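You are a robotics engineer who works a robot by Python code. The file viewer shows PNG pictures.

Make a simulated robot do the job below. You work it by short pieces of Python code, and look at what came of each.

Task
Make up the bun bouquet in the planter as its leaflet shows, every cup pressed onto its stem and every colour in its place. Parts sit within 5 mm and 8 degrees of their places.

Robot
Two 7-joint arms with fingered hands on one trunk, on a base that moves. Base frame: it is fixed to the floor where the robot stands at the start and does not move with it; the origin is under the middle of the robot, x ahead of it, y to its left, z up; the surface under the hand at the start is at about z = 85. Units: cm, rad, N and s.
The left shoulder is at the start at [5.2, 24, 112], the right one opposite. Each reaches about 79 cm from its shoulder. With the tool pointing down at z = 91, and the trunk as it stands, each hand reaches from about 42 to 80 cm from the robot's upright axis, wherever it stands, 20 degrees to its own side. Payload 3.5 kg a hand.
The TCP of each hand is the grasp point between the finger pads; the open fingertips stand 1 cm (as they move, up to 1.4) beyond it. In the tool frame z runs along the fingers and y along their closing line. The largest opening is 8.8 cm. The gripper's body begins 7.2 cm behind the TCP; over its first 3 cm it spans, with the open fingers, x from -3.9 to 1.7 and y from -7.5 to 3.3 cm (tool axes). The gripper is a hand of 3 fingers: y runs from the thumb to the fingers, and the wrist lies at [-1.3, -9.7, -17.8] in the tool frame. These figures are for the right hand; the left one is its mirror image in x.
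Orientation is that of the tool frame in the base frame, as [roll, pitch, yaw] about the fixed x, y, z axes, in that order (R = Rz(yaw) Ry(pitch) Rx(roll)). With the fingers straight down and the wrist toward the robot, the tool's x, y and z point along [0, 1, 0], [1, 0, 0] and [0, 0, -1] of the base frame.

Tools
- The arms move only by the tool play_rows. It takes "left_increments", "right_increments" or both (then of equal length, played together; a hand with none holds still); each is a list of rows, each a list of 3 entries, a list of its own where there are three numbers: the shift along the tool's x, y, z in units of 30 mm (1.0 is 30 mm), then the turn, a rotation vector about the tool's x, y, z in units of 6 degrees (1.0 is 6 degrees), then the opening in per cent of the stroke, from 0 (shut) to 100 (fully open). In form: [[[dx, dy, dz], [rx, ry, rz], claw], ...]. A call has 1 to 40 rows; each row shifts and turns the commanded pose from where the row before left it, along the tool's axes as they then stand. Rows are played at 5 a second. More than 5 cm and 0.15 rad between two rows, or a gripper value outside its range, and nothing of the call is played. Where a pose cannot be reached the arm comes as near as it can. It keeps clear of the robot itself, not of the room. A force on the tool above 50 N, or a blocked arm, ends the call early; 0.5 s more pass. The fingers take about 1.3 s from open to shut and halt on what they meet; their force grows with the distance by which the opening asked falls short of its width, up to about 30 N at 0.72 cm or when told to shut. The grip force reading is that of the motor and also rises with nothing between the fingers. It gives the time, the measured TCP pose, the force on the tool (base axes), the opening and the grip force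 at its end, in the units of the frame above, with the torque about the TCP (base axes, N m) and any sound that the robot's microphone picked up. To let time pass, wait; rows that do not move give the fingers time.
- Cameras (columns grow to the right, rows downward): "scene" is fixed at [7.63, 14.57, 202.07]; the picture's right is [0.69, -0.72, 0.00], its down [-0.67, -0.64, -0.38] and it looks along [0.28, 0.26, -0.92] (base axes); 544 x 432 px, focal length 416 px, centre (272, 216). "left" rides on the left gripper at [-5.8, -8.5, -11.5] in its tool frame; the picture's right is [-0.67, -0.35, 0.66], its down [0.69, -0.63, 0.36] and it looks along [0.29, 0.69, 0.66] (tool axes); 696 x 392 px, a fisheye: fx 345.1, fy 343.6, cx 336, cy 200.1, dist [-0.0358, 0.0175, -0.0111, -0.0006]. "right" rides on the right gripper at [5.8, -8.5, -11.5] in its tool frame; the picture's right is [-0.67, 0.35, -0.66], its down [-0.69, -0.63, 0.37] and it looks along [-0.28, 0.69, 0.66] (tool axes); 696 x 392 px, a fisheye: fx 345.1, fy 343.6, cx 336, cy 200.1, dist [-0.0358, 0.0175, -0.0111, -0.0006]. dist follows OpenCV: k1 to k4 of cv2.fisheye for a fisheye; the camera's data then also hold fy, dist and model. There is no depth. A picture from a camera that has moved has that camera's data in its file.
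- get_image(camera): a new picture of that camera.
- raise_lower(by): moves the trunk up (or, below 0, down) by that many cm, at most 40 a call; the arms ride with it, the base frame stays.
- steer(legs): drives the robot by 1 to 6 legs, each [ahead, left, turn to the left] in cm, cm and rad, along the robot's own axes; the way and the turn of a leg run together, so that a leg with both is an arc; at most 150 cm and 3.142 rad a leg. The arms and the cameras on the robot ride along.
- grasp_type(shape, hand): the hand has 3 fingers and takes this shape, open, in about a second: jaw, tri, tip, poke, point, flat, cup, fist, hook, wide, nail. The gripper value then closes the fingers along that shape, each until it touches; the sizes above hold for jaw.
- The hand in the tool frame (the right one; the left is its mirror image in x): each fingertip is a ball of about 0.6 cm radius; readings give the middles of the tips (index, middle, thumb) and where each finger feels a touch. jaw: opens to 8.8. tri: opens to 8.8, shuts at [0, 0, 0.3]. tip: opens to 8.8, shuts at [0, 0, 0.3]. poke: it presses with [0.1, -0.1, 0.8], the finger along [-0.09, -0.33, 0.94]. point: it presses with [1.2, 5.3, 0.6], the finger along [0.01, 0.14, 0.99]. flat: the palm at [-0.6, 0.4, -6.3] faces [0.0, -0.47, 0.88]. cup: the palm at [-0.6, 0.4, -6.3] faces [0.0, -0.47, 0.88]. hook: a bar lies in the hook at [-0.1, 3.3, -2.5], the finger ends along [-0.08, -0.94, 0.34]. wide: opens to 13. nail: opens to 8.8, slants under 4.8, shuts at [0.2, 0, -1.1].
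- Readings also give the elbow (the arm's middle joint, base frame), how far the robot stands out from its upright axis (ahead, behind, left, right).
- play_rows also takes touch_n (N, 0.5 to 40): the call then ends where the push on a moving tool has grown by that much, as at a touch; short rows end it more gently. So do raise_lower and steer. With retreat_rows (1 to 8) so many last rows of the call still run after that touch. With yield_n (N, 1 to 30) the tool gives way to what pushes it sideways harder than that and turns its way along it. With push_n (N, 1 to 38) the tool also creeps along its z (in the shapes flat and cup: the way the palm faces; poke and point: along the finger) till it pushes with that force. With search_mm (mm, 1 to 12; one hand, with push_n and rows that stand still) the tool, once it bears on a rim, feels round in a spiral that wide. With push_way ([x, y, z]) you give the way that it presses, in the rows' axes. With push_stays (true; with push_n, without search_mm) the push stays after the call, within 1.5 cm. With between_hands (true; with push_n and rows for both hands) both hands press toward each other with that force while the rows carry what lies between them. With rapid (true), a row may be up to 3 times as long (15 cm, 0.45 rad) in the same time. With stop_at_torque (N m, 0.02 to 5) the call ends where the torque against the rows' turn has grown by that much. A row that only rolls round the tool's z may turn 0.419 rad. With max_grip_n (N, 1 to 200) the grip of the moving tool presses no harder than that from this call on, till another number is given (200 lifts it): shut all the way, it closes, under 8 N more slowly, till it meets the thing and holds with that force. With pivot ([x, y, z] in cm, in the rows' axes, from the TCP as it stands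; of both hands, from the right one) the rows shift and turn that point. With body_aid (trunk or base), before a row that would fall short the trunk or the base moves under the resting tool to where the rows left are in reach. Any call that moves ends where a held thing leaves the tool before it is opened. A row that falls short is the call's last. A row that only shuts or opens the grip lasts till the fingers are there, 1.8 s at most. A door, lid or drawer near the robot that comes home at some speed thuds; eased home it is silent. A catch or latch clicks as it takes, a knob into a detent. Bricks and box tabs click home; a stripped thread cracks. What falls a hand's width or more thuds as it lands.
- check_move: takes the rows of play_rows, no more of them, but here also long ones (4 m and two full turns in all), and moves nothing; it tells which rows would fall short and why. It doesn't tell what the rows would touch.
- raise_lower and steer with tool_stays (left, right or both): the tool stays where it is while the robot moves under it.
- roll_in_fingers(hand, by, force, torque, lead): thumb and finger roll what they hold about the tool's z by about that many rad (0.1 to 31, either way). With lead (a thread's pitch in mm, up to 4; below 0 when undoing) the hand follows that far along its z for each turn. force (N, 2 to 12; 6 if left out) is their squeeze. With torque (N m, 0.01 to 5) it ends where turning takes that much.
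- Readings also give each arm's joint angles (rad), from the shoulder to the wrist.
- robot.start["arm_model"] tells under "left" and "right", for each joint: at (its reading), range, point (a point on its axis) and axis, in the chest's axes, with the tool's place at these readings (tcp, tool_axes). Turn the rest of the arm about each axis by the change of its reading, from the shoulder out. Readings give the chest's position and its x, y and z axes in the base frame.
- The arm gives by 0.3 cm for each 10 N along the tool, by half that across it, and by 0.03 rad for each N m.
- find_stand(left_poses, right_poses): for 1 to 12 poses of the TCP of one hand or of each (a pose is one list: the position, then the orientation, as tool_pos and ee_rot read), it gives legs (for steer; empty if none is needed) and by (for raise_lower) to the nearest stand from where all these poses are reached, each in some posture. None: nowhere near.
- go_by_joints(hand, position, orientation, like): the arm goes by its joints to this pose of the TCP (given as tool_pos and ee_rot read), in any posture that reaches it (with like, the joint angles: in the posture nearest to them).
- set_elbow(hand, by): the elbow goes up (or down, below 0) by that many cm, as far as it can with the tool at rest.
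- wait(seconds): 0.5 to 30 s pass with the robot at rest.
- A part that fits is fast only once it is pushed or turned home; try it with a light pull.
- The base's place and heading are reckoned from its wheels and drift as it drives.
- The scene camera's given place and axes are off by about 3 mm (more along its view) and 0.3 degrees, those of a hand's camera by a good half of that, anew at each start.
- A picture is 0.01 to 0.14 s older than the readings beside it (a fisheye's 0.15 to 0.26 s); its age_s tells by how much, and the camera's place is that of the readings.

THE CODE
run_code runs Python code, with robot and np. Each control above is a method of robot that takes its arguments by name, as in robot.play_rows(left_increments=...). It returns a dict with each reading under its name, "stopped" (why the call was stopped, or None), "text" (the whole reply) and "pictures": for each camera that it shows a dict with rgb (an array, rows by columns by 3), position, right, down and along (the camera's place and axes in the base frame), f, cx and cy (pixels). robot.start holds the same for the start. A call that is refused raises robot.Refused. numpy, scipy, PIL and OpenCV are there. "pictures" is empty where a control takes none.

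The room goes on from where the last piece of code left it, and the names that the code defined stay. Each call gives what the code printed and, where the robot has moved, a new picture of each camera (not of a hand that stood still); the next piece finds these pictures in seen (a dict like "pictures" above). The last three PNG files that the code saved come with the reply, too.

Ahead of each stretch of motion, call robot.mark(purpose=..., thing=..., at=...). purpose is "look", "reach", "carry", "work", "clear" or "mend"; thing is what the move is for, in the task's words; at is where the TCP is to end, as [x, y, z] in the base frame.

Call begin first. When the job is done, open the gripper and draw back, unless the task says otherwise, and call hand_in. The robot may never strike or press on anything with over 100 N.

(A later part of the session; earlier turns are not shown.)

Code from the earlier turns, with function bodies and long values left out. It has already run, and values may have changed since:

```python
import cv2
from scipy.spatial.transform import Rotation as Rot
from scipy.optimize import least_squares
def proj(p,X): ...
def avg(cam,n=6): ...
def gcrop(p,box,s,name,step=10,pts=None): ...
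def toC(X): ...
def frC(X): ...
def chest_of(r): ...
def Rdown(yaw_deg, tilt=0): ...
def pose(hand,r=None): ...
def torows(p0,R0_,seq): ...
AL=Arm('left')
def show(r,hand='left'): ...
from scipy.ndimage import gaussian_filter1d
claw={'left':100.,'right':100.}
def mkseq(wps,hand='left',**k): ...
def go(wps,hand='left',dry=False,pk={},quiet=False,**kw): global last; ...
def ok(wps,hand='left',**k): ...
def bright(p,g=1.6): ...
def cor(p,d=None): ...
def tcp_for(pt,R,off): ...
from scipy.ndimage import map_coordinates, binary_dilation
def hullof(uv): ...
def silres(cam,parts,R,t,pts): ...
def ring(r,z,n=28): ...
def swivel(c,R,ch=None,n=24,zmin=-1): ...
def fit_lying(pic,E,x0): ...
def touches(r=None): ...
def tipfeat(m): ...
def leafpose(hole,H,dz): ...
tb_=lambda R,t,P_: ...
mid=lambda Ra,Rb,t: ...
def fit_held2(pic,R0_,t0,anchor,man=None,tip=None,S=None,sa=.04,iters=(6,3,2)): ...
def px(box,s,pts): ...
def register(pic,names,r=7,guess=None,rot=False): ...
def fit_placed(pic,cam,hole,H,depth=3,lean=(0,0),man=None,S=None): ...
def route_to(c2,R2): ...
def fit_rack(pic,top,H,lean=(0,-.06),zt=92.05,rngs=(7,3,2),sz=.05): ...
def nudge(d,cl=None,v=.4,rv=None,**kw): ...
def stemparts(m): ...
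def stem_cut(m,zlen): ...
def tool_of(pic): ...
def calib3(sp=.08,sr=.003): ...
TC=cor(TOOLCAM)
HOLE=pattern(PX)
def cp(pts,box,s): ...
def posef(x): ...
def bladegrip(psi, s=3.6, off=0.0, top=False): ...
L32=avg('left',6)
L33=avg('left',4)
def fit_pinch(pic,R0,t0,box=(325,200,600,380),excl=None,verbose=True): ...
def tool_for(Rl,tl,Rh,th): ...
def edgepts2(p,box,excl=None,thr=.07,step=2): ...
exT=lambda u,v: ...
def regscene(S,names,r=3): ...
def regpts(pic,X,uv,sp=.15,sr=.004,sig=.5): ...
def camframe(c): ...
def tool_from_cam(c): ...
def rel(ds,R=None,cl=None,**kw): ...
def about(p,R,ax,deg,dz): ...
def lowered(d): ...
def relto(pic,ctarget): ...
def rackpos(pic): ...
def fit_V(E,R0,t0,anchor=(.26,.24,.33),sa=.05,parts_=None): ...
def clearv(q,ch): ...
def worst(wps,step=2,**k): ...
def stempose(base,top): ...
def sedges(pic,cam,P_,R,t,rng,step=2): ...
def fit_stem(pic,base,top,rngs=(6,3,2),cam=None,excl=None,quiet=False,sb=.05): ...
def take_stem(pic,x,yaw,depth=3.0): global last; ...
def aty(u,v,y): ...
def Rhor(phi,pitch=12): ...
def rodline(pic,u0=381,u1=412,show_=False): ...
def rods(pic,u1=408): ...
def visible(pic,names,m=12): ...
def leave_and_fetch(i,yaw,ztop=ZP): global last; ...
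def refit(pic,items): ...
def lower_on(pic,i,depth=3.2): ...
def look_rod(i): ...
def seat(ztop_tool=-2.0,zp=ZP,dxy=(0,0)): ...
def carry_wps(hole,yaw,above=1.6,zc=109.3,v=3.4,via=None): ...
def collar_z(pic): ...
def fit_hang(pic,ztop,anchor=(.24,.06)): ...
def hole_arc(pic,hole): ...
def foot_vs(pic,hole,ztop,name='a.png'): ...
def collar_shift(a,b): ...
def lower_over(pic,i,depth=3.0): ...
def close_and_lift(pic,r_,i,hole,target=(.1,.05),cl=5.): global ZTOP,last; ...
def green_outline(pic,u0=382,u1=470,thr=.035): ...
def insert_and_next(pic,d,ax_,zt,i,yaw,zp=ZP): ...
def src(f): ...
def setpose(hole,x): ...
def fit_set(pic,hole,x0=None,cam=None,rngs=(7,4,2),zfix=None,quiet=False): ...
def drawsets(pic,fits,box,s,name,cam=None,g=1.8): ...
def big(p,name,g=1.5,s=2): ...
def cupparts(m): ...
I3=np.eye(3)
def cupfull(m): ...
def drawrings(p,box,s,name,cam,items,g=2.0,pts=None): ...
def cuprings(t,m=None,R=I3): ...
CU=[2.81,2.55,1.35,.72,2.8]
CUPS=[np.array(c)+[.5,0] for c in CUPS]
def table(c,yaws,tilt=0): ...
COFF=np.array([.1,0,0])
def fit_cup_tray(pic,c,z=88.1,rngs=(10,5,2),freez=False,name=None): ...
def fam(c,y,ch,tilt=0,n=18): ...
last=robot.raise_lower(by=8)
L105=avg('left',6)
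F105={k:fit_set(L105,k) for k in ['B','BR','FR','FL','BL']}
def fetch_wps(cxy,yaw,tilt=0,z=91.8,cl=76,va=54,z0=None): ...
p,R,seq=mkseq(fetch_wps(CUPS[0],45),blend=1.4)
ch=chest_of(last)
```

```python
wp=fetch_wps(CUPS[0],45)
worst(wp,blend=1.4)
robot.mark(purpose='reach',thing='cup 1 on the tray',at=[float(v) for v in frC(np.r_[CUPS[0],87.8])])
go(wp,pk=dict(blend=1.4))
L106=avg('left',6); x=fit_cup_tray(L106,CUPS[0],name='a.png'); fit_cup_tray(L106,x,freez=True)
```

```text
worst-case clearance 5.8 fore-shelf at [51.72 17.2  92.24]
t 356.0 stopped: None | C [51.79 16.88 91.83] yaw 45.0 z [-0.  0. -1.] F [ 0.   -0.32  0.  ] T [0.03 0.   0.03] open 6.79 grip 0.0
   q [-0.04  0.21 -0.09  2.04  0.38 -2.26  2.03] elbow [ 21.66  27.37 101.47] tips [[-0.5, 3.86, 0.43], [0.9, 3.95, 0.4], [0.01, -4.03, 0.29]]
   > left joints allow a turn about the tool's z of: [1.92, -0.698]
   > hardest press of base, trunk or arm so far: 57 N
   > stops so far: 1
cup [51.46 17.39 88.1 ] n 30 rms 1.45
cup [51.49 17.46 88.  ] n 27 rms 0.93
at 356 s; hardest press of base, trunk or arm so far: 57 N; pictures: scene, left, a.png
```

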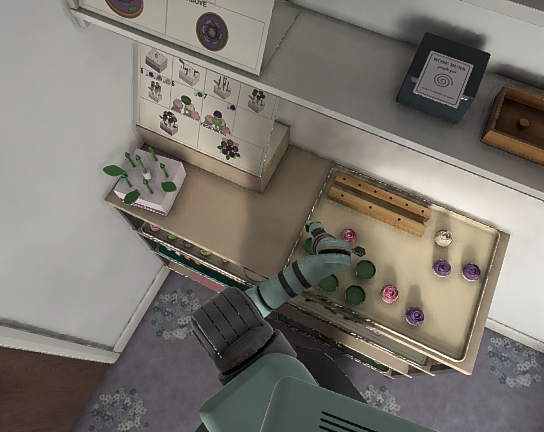

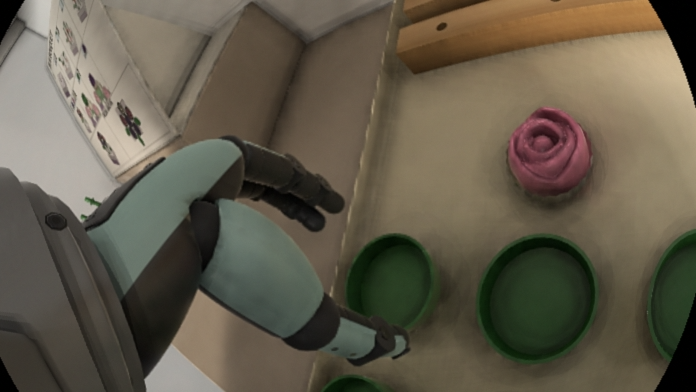

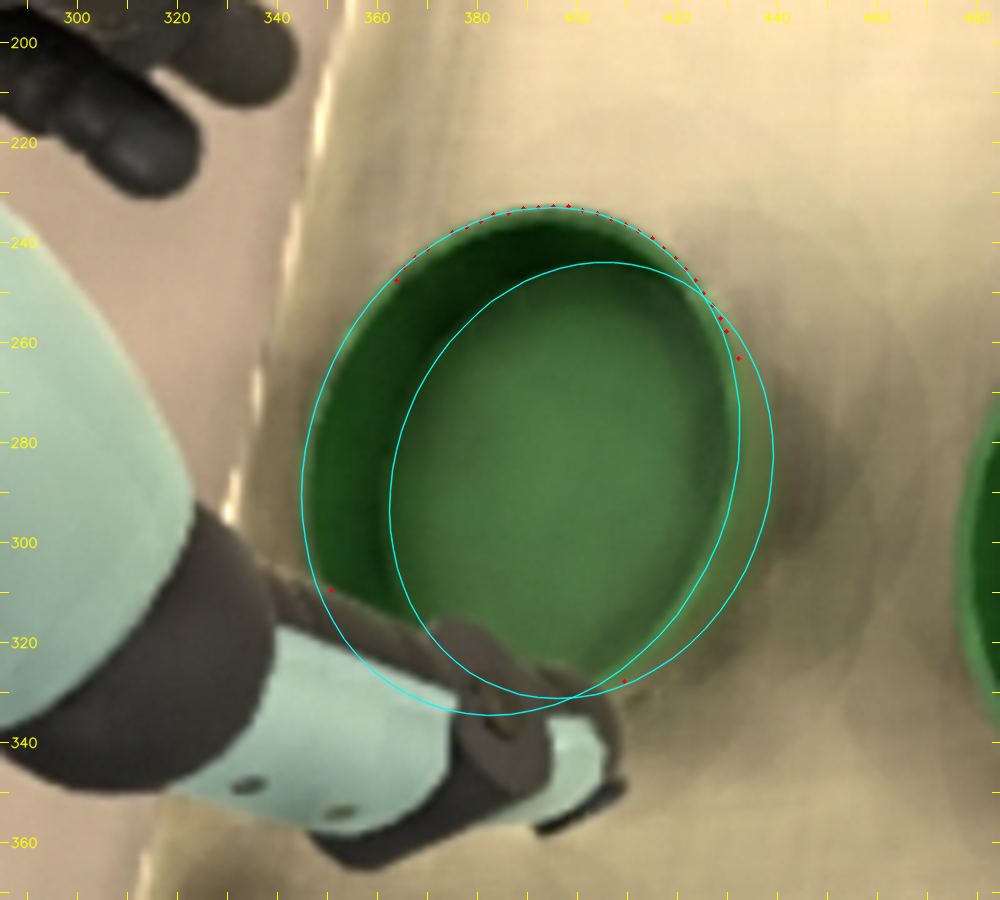

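```python
RIN=2.66
def rim_edges(pic,cam,R,t,rng,n=90,r=None):
    r=RIN if r is None else r
    x=cv2.GaussianBlur(pic['rgb'].astype(np.float32),(0,0),.4); Q=proj(cam,ring(r,0,n)@R.T+t); T_=np.roll(Q,-1,0)-np.roll(Q,1,0)
    N=np.c_[T_[:,1],-T_[:,0]]; N/=np.linalg.norm(N,axis=1)[:,None]; N*=np.sign(((Q-Q.mean(0))*N).sum(1))[:,None]
    tt=np.arange(-rng-2,rng+2.01,.25); out=[]
    for p_,nn in zip(Q,N):
        if not(6<p_[0]<690 and 6<p_[1]<386): continue
        pr=np.stack([map_coordinates(x[...,k],[p_[1]+tt*nn[1],p_[0]+tt*nn[0]],order=1,mode='nearest') for k in range(3)],1)
        gn=(pr[:,1]-np.maximum(pr[:,0],pr[:,2]))/(pr.sum(1)+15); sig=pr[:,1]; gr=np.gradient(gaussian_filter1d(sig,1.5))
        okk=np.minimum(np.roll(gn,5),np.roll(gn,-4))>.07
        g2=np.where(okk,gr,-1); k=8+np.argmax(g2[8:-8])
        if g2[k]<=0 or gr[k]<gr[k-1] or gr[k]<gr[k+1] or sig[k+5]<1.12*sig[k-5]+2: continue
        w=np.clip(gr[k-4:k+5]-.5*gr[k],0,None); out.append(p_+nn*(tt[k-4:k+5]@w/w.sum()))
    return np.array(out).reshape(-1,2)
def rimres(cam,R,t,E,r=None): return silres(cam,[ring(RIN if r is None else r,0,120)],R,t,E)
def fit_cup_tray(pic,c,z=88.1,rngs=(10,4,2),freez=False,name=None,quiet=False):
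    cam=cor(pic); x=np.r_[c[:2],z]
    for rng in rngs:
        E=rim_edges(pic,cam,I3,frC(x),rng)
        s=least_squares(lambda x:np.r_[rimres(cam,I3,frC(x),E)/.4,(x[2]-z)/(.3 if freez else .003)],x,loss='soft_l1'); x=s.x
    if not quiet: print('cup',x,'n',len(E),'rms %.2f'%np.sqrt(np.mean(s.fun**2)))
    if name:
        u,v=proj(cam,frC(x)).astype(int); drawrings(pic,(max(u-100,0),max(v-90,0),min(u+100,696),min(v+90,392)),5,name,cam,cuprings(frC(x))[:2],2.0,E)
    return x
x=fit_cup_tray(L106,[51.46,17.39],name='a.png',freez=True)
x2=fit_cup_tray(L106,[51.5,9.4],name='b.png',freez=True); x3=fit_cup_tray(L106,[51.6,1.4],freez=True)
for p_,cs_ in [(L32,cups0_:=[(52.3,15.5),(52.2,7.5),(44.3,15.6),(44.2,7.6)]),(L33,[(52.4,15.5),(52.3,7.5),(44.4,15.6),(44.3,7.6)])]:
    for c_ in cs_: fit_cup_tray(p_,c_,freez=True)
print(toC(tool_of(L106)[0]))
```

```text
cup [51.39 17.27 88.25] n 65 rms 0.44
cup [51.42  9.29 88.24] n 90 rms 0.28
cup [51.45  1.3  88.2 ] n 35 rms 0.76
cup [52.28 15.49 88.1 ] n 90 rms 0.29
cup [52.17  7.51 88.05] n 89 rms 0.63
cup [44.29 15.62 88.08] n 90 rms 0.34
cup [44.17  7.63 88.01] n 90 rms 0.50
cup [52.45 15.52 88.11] n 90 rms 0.33
cup [52.36  7.55 88.09] n 55 rms 0.54
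cup [44.47 15.63 88.11] n 73 rms 0.37
cup [44.37  7.65 88.07] n 49 rms 0.43
[51.75 16.76 91.84]
at 356 s; hardest press of base, trunk or arm so far: 57 N; pictures: a.png, b.png
```

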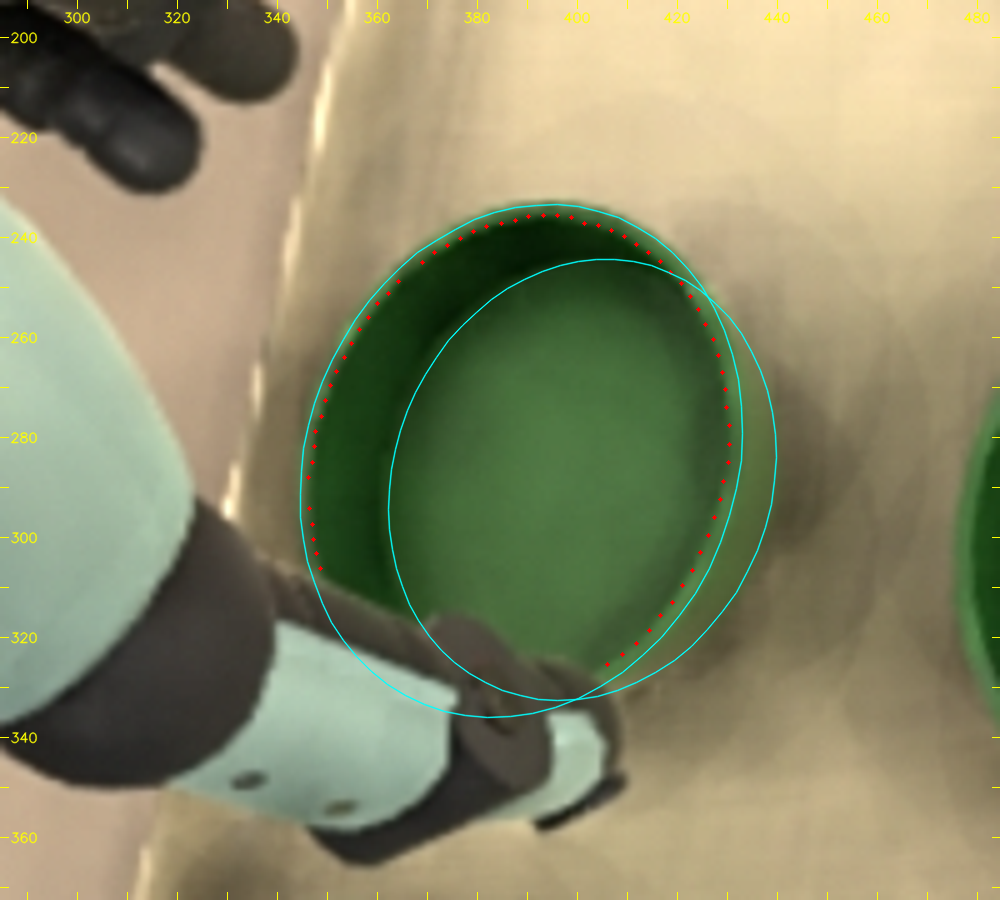

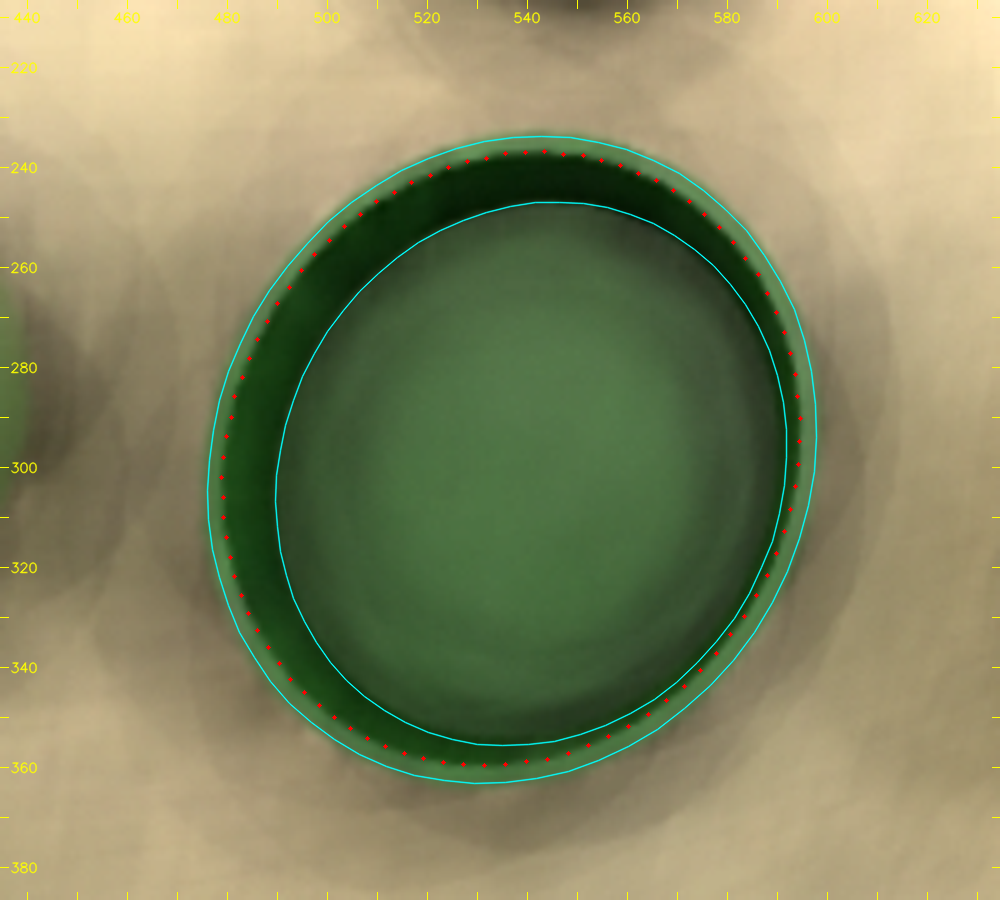

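```python
RIN=2.665
def fit_cup_tool(pic,x0=None,rngs=(8,4,2),name=None,quiet=False):
    """cup pose in the tool frame: rim centre and tilt"""
    x=np.r_[COFF[:2],-.15,0,0] if x0 is None else np.array(x0,float)
    def ps(x): return Rot.from_rotvec([x[3],x[4],0]).as_matrix()@np.diag([1,-1,-1.]),x[:3]
    for rng in rngs:
        E=rim_edges(pic,TC,*ps(x),rng,n=140)
        s=least_squares(lambda x:np.r_[rimres(TC,*ps(x),E)/.4,x[3:]/.08],x,loss='soft_l1',x_scale=[.1,.1,.1,.02,.02]); x=s.x
    R,t=ps(x); hub=t-R[:,2]*CU[4]
    if not quiet: print('rim in tool',t,'tilt',np.degrees(x[3:]),'hub',hub,'n',len(E),'rms %.2f'%np.sqrt(np.mean(s.fun**2)))
    if name: drawrings(pic,(270,180,450,345),5.5,name,TC,cuprings(t,R=R),2.0,E)
    return x,R,hub
def lower_cup(pic,x,yaw=None,dz=-.15,cl=72):
    Rk=pose('left')[1] if yaw is None else Rdown(yaw); ct=relto(pic,tcp_for(x+[0,0,dz],Rk,COFF))
    go([(ct+[0,0,2.0],Rk,None,1.2),(ct+[0,0,.5],Rk,cl,1.2),(ct,Rk,cl,.6)],pk=dict(blend=.8))
    q=avg('left',4); return (q,)+fit_cup_tool(q,name='a.png')
x=fit_cup_tray(L106,[51.39,17.27],z=88.2,freez=True)
L107,xt,Rc,hub=lower_cup(L106,x)
```

```text
cup [51.4  17.29 88.22] n 65 rms 0.44
t 357.2 stopped: None | C [51.49 17.3  88.02] yaw 45.0 z [-0.  0. -1.] F [ 0.48 -0.15 -0.5 ] T [ 0.    0.   -0.01] open 6.53 grip 0.0
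   q [-0.07  0.26 -0.14  1.94  0.32 -2.1   2.05] elbow [ 20.99  28.57 101.8 ] tips [[-0.43, 3.73, 0.36], [0.88, 3.73, 0.35], [0.02, -3.69, 0.3]]
   > left joints allow a turn about the tool's z of: [1.92, -0.873]
   > hardest press of base, trunk or arm so far: 57 N
   > stops so far: 1
rim in tool [ 0.2   0.03 -0.06] tilt [ 2.28 -1.36] hub [ 0.13 -0.08  2.74] n 71 rms 0.50
at 357 s; hardest press of base, trunk or arm so far: 57 N; pictures: scene, left, a.png
```

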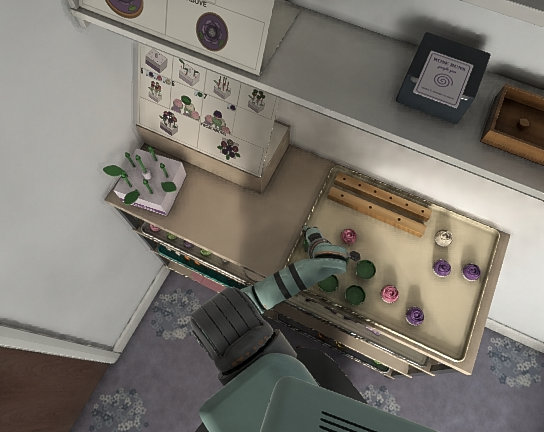

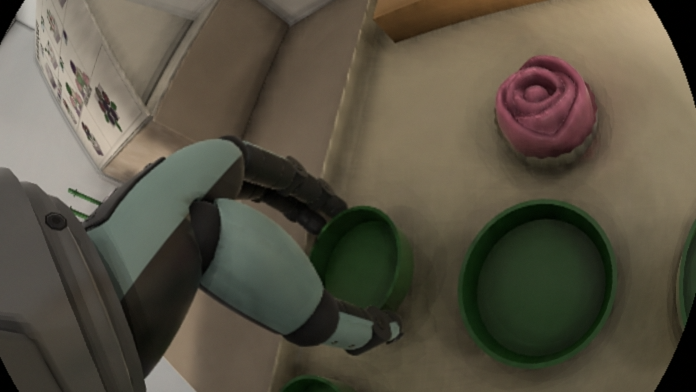

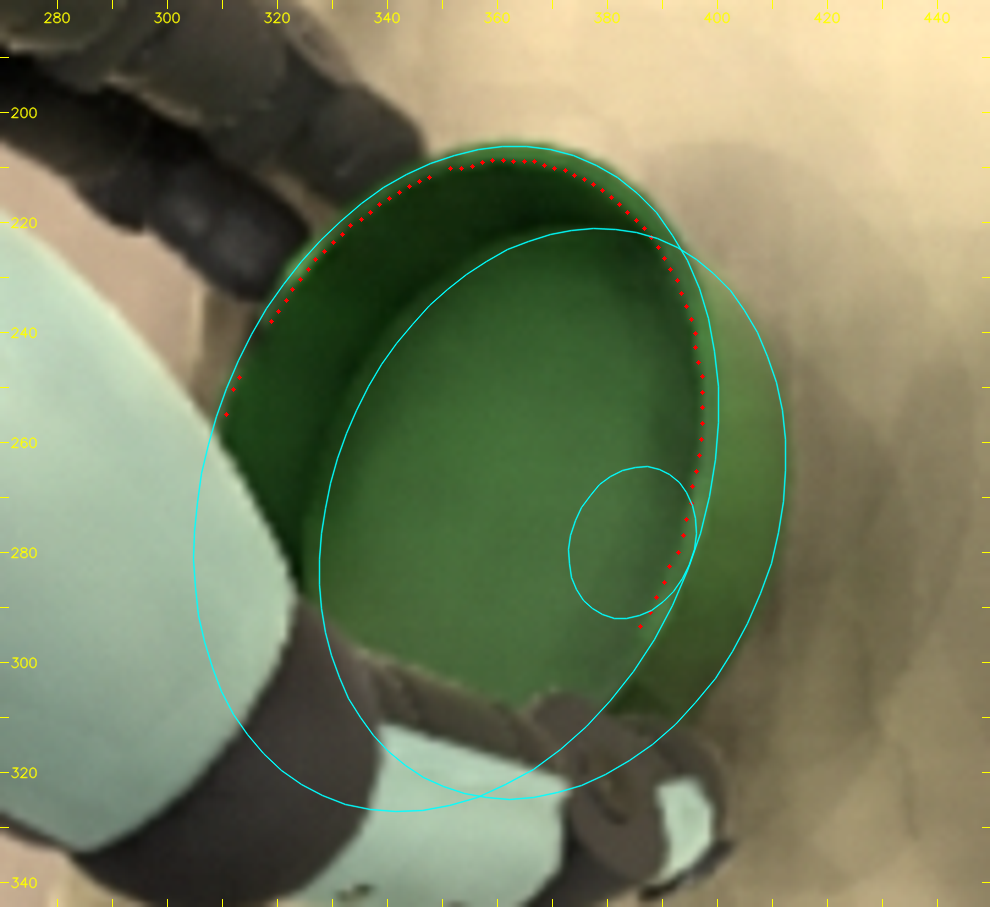

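```python
xa=fit_cup_tray(L107,[51.4,17.29],z=88.2,freez=True); xb=fit_cup_tray(L107,[51.42,9.29],z=88.2,freez=True)
x2=fit_cup_tray(L106,[51.42,9.29],z=88.2,freez=True)
pt_,Rt_=tool_of(L107); print('direct',Rt_.T@(frC(xa)-pt_),'via neighbour',Rt_.T@(frC(xb+x-x2)-pt_), toC(Rt_[:,2]))
E=rim_edges(L107,cor(L107),I3,frC(xa),2,n=140); print(np.round(rimres(cor(L107),I3,frC(xa),E),1)); print(np.round(E[::5]).T)
gcrop(bright(L107,2.6),(295,195,425,325),8,'a.png')
```

```text
cup [51.6  17.89 87.45] n 46 rms 0.86
cup [51.34  9.22 88.06] n 90 rms 0.33
cup [51.42  9.29 88.22] n 90 rms 0.28
direct [0.39 0.53 0.55] via neighbour [ 0.12 -0.15 -0.06] [-0. -0. -1.]
[ 0.2  0.3  0.1  0.5  0.4  0.3  0.3  0.4  0.5  0.1 -0.1  0.1  0.   0.2 -0.1  0.1 -0.1 -0.3 -0.3 -0.5 -0.3  0.  -0.4 -0.3 -0.3 -0.1 -0.3 -0.3 -0.1 -0.4 -0.4
 -0.1  0.5  0.9  0.6  0.8  0.4  0.5 -0.2  0.4  0.5  0.   0.2 -0.1 -0.6  0.  -0.1 -0.2 -0.2 -0.2 -0.1  0.  -0.5 -0.5 -0.   0.  -0.2 -0.2  0.1 -0.1 -0.3 -0.1
 -0.  -0.  -0.2 -0.1 -0.2 -0.   0.1  0.2  0.2  0.2]
[[373. 364. 354. 343. 335. 327. 320. 388. 394. 397. 397. 395. 391. 384. 377.]
 [211. 209. 210. 214. 220. 227. 236. 291. 278. 264. 250. 238. 227. 219. 213.]]
at 357 s; hardest press of base, trunk or arm so far: 57 N; pictures: a.png
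```

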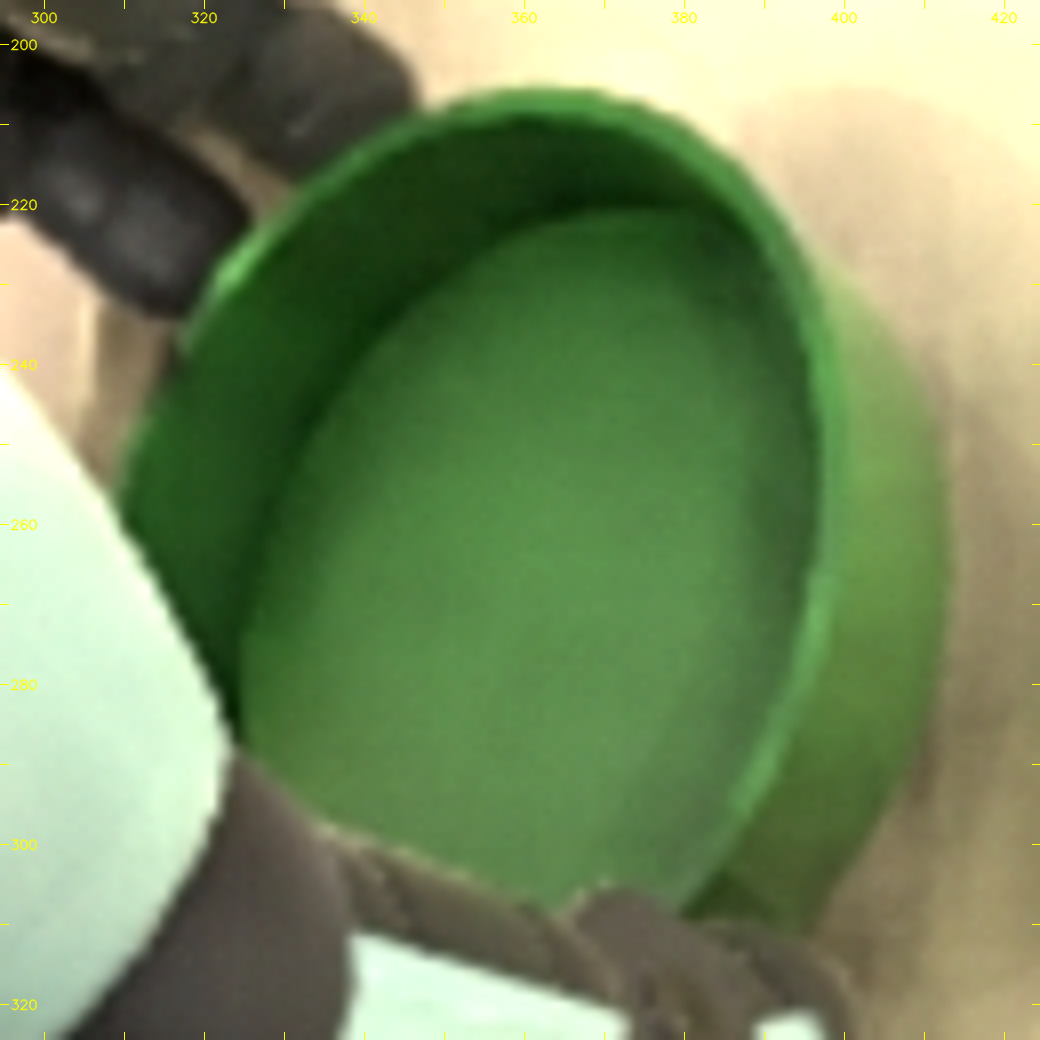

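```python
def close_on(dt,force,c1=None,cl=50):
    global last
    c0=claw['left']; c1=c0 if c1 is None else c1
    rows=[[list(np.array(dt)/3),[0,0,0],c1],[[0,0,0],[0,0,0],c1],[[0,0,0],[0,0,0],cl],[[0,0,0],[0,0,0],cl]]
    last=robot.play_rows(left_increments=rows,max_grip_n=force); claw['left']=cl; show(last)
close_on([0,-.13,0],7,c1=68)
L108=avg('left',6); xb2=fit_cup_tray(L108,xb,z=xb[2],freez=True); pt_,Rt_=tool_of(L108); print('where it stood',Rt_.T@(frC(xb2+x-x2)-pt_))
drawrings(L108,(295,195,425,325),8,'a.png',cor(L108),cuprings(frC(xb2+x-x2))[:2]+[frC(xb2+x-x2)+ring(RIN,0,64)],2.6)
```

```text
t 358.8 stopped: None | C [51.42 17.22 88.02] yaw 45.0 z [-0.  0. -1.] F [0.94 0.33 0.6 ] T [ 0.    0.01 -0.02] open 4.98 grip 7.2
   q [-0.07  0.25 -0.15  1.94  0.32 -2.1   2.06] elbow [ 20.99  28.57 101.8 ] tips [[-0.49, 2.96, 0.26], [0.88, 2.99, 0.31], [-0.02, -3.14, 0.32]]
   > left_touch: [[-0.48, 2.59, 0.19], [0.75, 2.67, 0.25], [0.0, -2.82, -0.01]]
   > left joints allow a turn about the tool's z of: [1.92, -0.873]
   > hardest press of base, trunk or arm so far: 57 N
   > stops so far: 1
cup [51.28  9.28 88.14] n 90 rms 0.33
where it stood [ 0.13 -0.09 -0.24]
at 359 s; hardest press of base, trunk or arm so far: 57 N; pictures: scene, left, a.png
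```

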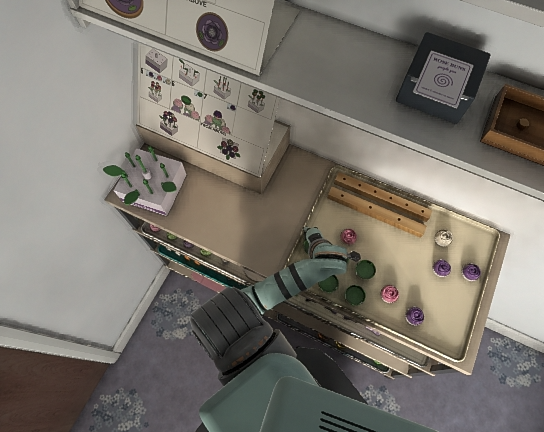

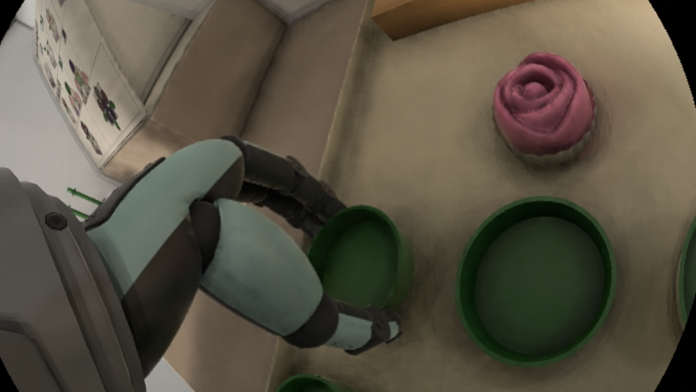

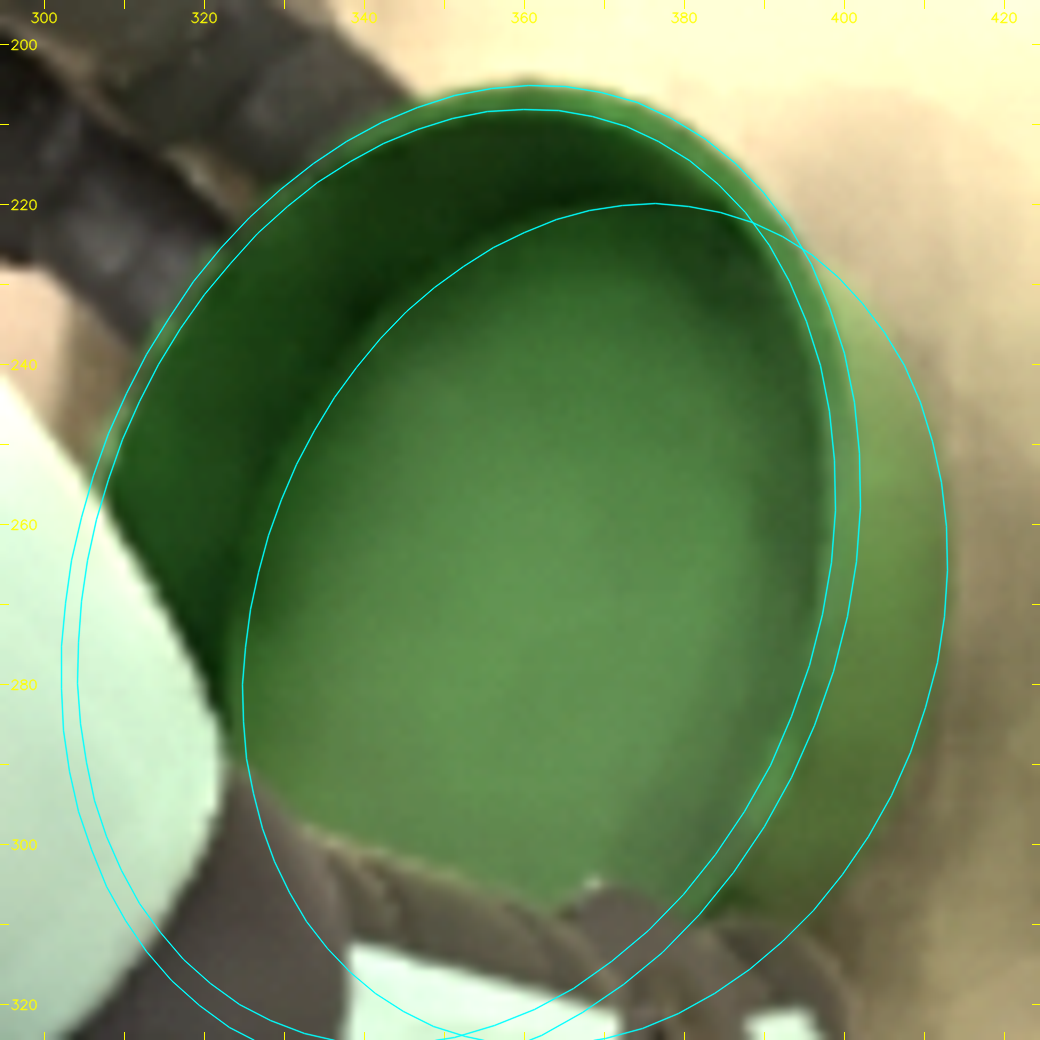

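```python
def out_edges(pic,cam,P_,R,t,rng,step=2):
    x=cv2.GaussianBlur(pic['rgb'].astype(np.float32),(0,0),.4); h=hullof(proj(cam,P_@R.T+t)); tt=np.arange(-rng-3,rng+3.01,.25); out=[]
    hh=np.vstack([h,h[:1]]); d=np.r_[0,np.cumsum(np.linalg.norm(np.diff(hh,axis=0),axis=1))]; ss=np.arange(0,d[-1],step)
    at=lambda s_:np.c_[np.interp(s_%d[-1],d,hh[:,0]),np.interp(s_%d[-1],d,hh[:,1])]
    Q=at(ss); T_=at(ss+1)-at(ss-1); N=np.c_[T_[:,1],-T_[:,0]]; N/=np.linalg.norm(N,axis=1)[:,None]; N*=np.sign(((Q-h.mean(0))*N).sum(1))[:,None]
    for p_,n in zip(Q,N):
        if not(8<p_[0]<688 and 8<p_[1]<384): continue
        pr=np.stack([map_coordinates(x[...,k],[p_[1]+tt*n[1],p_[0]+tt*n[0]],order=1,mode='nearest') for k in range(3)],1)
        sig=pr[:,0]; gr=np.gradient(gaussian_filter1d(sig,1.5)); k=12+np.argmax(gr[12:-12]); i_,o_=pr[k-11],pr[k+11]
        if (i_[1]-i_[0])/(i_.sum()+15)<.04 or o_[1]>o_[0]*1.02 or o_[0]<1.25*pr[k-7,0]+3 or gr[k]<gr[k-1] or gr[k]<gr[k+1]: continue
        w=np.clip(gr[k-4:k+5]-.5*gr[k],0,None); out.append(p_+n*(tt[k-4:k+5]@w/w.sum()))
    return np.array(out).reshape(-1,2)
refs=[(L106,x),(L106,x2),(L106,x3),(L107,xb+x-x2),(L107,xb),(L33,[52.36,7.55,88.09]),(L33,[44.47,15.63,88.11]),(L33,[44.37,7.65,88.07]),(L32,[44.17,7.63,88.01]),(L32,[52.28,15.49,88.1])]
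Es=[out_edges(p_,cor(p_),cupparts(CU)[0],I3,frC(c_),3) for p_,c_ in refs]; print([len(e) for e in Es])
s=least_squares(lambda m:np.concatenate([silres(cor(p_),cupparts(m),I3,frC(c_),E)/.4 for (p_,c_),E in zip(refs,Es) if len(E)]),CU[:3],loss='soft_l1'); print(s.x,np.sqrt(np.mean(s.fun**2)))
CU[:3]=list(s.x)
def fit_cup_tool(pic,x0=None,rngs=(5,3,2),name=None,quiet=False,sxy=.04,xy=(.13,-.07)):
    x=np.r_[xy,-.2,0,0] if x0 is None else np.array(x0,float)
    def ps(x): return Rot.from_rotvec([x[3],x[4],0]).as_matrix()@np.diag([1,-1,-1.]),x[:3]
    for rng in rngs:
        E=rim_edges(pic,TC,*ps(x),rng,n=140); E2=out_edges(pic,TC,cupparts(CU)[0],*ps(x),rng)
        s=least_squares(lambda x:np.r_[rimres(TC,*ps(x),E)/1.2,silres(TC,cupparts(CU),*ps(x),E2)/1.2,x[3:]/.06,(x[:2]-xy)/sxy],x,loss='soft_l1',x_scale=[.1,.1,.1,.02,.02]); x=s.x
    R,t=ps(x); hub=t-R[:,2]*CU[4]
    if not quiet: print('rim in tool',t,'tilt',np.degrees(x[3:]),'hub',hub,'n',len(E),len(E2),'rms %.2f'%np.sqrt(np.mean(s.fun**2)))
    if name: drawrings(pic,(290,190,430,330),7,name,TC,cuprings(t,R=R)+[ring(RIN,0,64)@R.T+t],2.4,np.vstack([E,E2]))
    return x,R,hub
fit_cup_tool(L107,name='a.png',xy=(.12,-.15)); fit_cup_tool(L107,sxy=.5); fit_cup_tool(L108,name='b.png'); fit_cup_tool(L108,sxy=.5);
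```

```text
[62, 35, 20, 75, 183, 44, 41, 28, 35, 67]
[2.84 2.42 1.42] 1.953727264240608
rim in tool [ 0.06 -0.33 -0.44] tilt [ 2.87 -3.68] hub [-0.12 -0.47  2.35] n 69 76 rms 0.72
rim in tool [ 0.01 -0.46 -0.63] tilt [ 4.1  -3.22] hub [-0.15 -0.66  2.16] n 69 75 rms 0.56
rim in tool [ 0.07 -0.34 -0.44] tilt [-0.39 -3.49] hub [-0.1  -0.32  2.35] n 62 53 rms 0.86
rim in tool [-0.04 -0.64 -0.85] tilt [ 1.77 -3.16] hub [-0.2  -0.72  1.95] n 61 56 rms 0.53
at 359 s; hardest press of base, trunk or arm so far: 57 N; pictures: a.png, b.png
```

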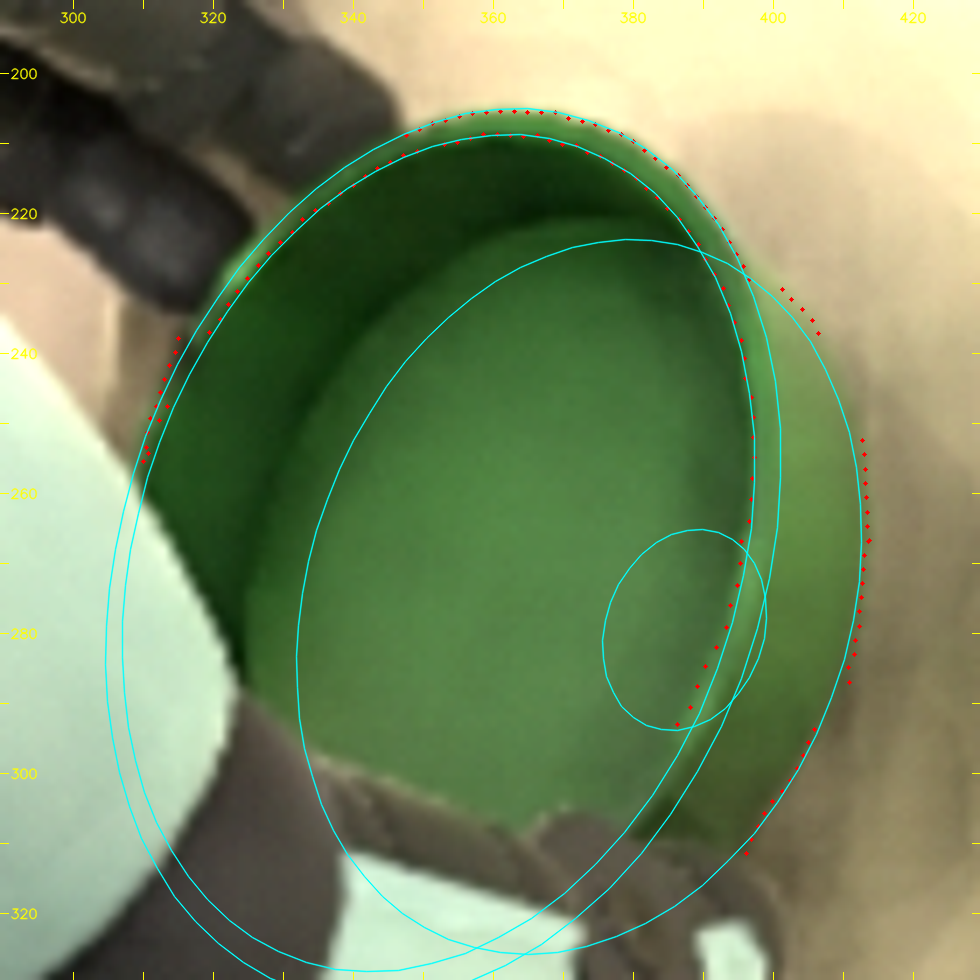

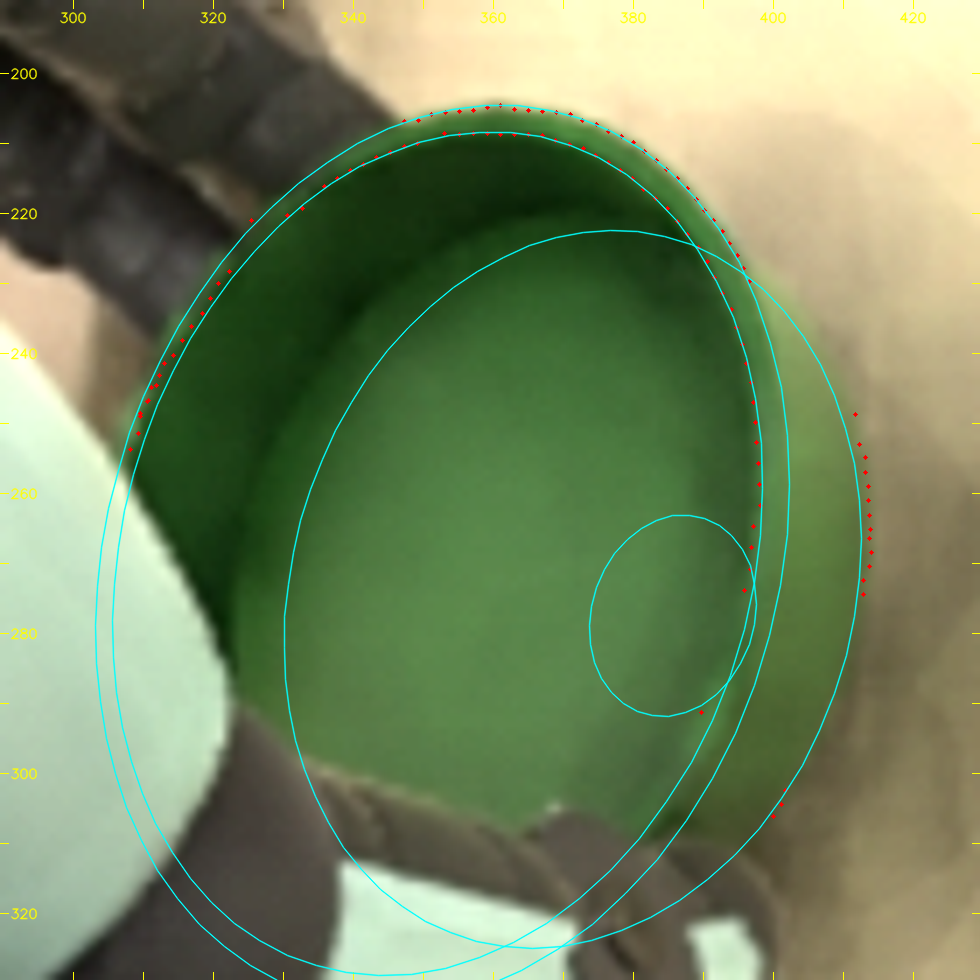

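```python
CU=[2.82,2.55,1.35,.72,2.8]
sel=[]
for (p_,c_) in refs:
    E=out_edges(p_,cor(p_),cupparts(CU)[0],I3,frC(c_),2)
    r_o=silres(cor(p_),[ring(CU[0],0,90)],I3,frC(c_),E); rr=silres(cor(p_),cupparts(CU),I3,frC(c_),E)
    b=(r_o>3); t_=np.abs(r_o-rr)<.05
    print(len(E),'bottom',b.sum(),np.round(np.median(rr[b]),2) if b.any() else '', 'rim',t_.sum(),np.round(np.median(rr[t_]),2) if t_.any() else '')
    sel.append(E[(b|t_)&(np.abs(rr)<1.8)])
s=least_squares(lambda m:np.concatenate([silres(cor(p_),cupparts(m),I3,frC(c_),E)/.4 for (p_,c_),E in zip(refs,sel) if len(E)]),CU[:3],loss='soft_l1'); print(s.x,np.sqrt(np.mean(s.fun**2)))
CU[:3]=list(s.x)
fit_cup_tool(L107,name='a.png',xy=(.12,-.15)); fit_cup_tool(L107,sxy=.5); fit_cup_tool(L108,name='b.png'); fit_cup_tool(L108,sxy=.5);
```

```text
60 bottom 0  rim 50 0.03
151 bottom 0  rim 129 0.57
38 bottom 0  rim 37 0.48
59 bottom 20 -1.7 rim 31 0.86
210 bottom 0  rim 144 0.6
53 bottom 0  rim 37 0.38
77 bottom 0  rim 51 0.22
29 bottom 6 0.99 rim 14 0.31
38 bottom 0  rim 30 0.07
82 bottom 0  rim 77 0.36
[2.84 2.53 1.33] 1.2985484964077159
rim in tool [ 0.11 -0.21 -0.31] tilt [ 2.68 -2.88] hub [-0.04 -0.34  2.48] n 69 76 rms 0.47
rim in tool [ 0.07 -0.3  -0.44] tilt [ 3.42 -2.64] hub [-0.06 -0.47  2.35] n 68 75 rms 0.48
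rim in tool [ 0.12 -0.21 -0.32] tilt [-0.31 -2.59] hub [-0.01 -0.2   2.48] n 64 54 rms 0.59
rim in tool [ 0.04 -0.41 -0.59] tilt [ 1.16 -2.32] hub [-0.07 -0.47  2.21] n 64 55 rms 0.44
at 359 s; hardest press of base, trunk or arm so far: 57 N; pictures: a.png, b.png
```

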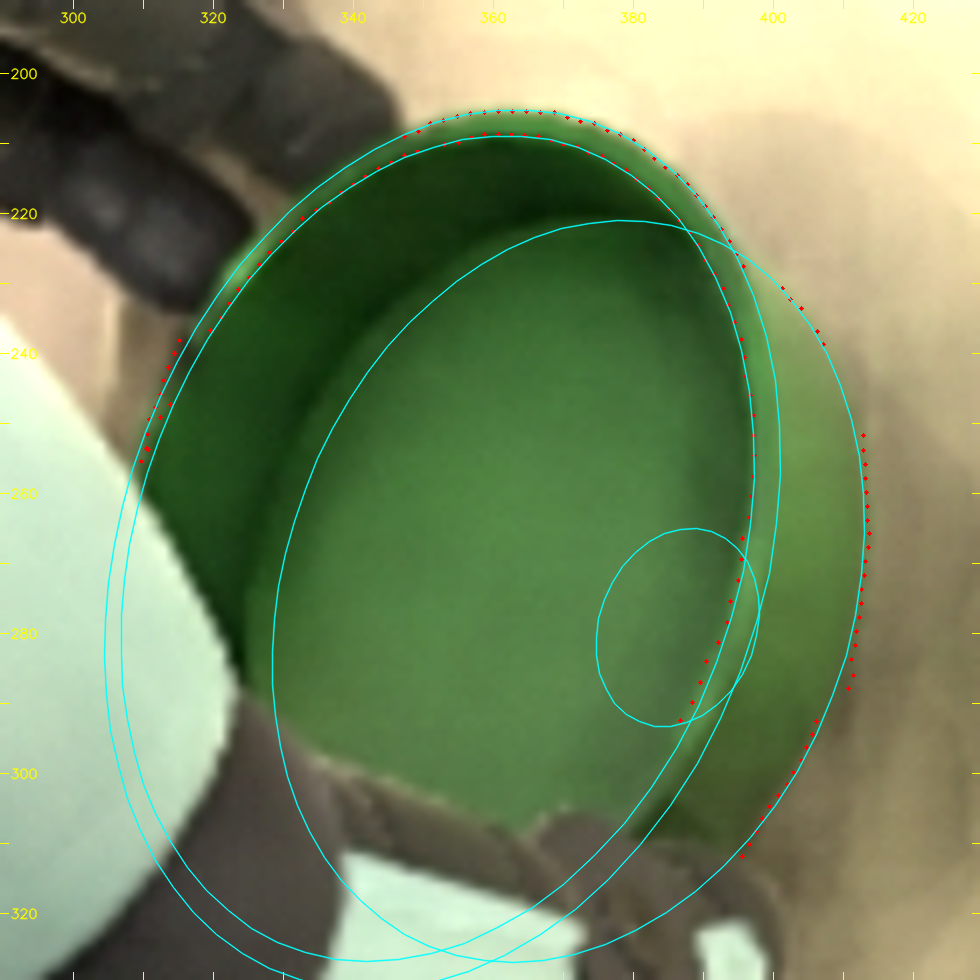

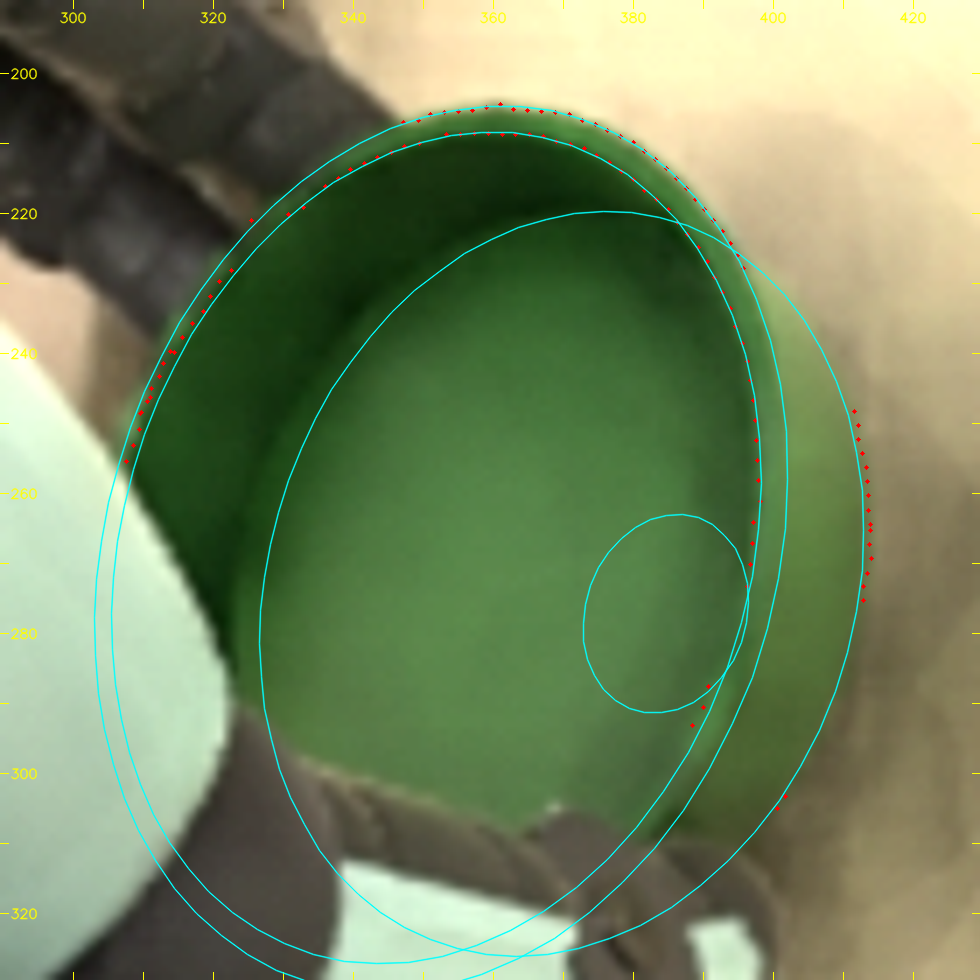

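```python
PIN={'B':[53.9,70.3],'BR':[50.64,64.44],'FR':[44.32,65.9],'FL':[43.27,72.4],'BL':[49.3,75.2],'C':[48.3,69.5]}
ZPIN={k:100.45 for k in PIN}; ZPIN['C']=104.5
HUB=np.array([.13,-.09,2.56])
def cup_wps(hole,yaw,above=3.0,zc=109.3,hub=None,v=4.0,va=54):
    hub=HUB if hub is None else hub
    p,R=pose('left'); c=toC(p); Ri=Rdown(yaw); cab=tcp_for(np.r_[PIN[hole],ZPIN[hole]+above],Ri,hub); zc=max(zc,cab[2]+.8)
    return [(c+[0,0,3.4],R,None,1.6),(c+[1,3,7],R,None,3),([va,max(33,c[1]+18),103],mid(R,Ri,.3),None,v),([(cab[0]+51)/2,55,zc+.3],mid(R,Ri,.85),None,v),(np.r_[cab[:2]+[0,-1.2],zc],Ri,None,3.),(cab,Ri,None,1.6)]
wp=cup_wps('BL',35); worst(wp,blend=1.4); print(ok(wp,blend=1.4))
robot.mark(purpose='carry',thing='cup 1 to the back-left stem',at=[float(v) for v in frC(np.r_[PIN['BL'],101.8])])
go(wp,pk=dict(blend=1.4),max_grip_n=14)
L109=avg('left',6); fit_cup_tool(L109,name='a.png'); big(L109,'b.png',1.8)
```

```text
worst-case clearance 6.1 fore-shelf at [51.54 17.58 91.5 ]
(True, 24)
t 364.6 stopped: None | C [ 49.21  75.29 105.82] yaw 35.2 z [ 0.  0. -1.] F [-0.19  0.06 -0.3 ] T [ 0.01 -0.01 -0.02] open 4.66 grip 12.1
   q [-0.34  0.97  1.29  1.02  1.15 -1.48  0.21] elbow [ 23.01  48.8  117.6 ] tips [[-0.49, 2.93, 0.33], [0.95, 2.77, 0.27], [-0.02, -3.14, 0.32]]
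   > left_touch: [[-0.52, 2.45, 0.3], [0.63, 2.49, 0.28], [-0.05, -2.87, 0.22]]
   > left joints allow a turn about the tool's z of: [0.524, -1.571]
   > hardest press of base, trunk or arm so far: 57 N
   > stops so far: 1
rim in tool [ 0.06 -0.17 -0.33] tilt [-2.23 -3.36] hub [-0.1  -0.06  2.46] n 38 87 rms 0.65
at 365 s; hardest press of base, trunk or arm so far: 57 N; pictures: scene, left, a.png, b.png
```

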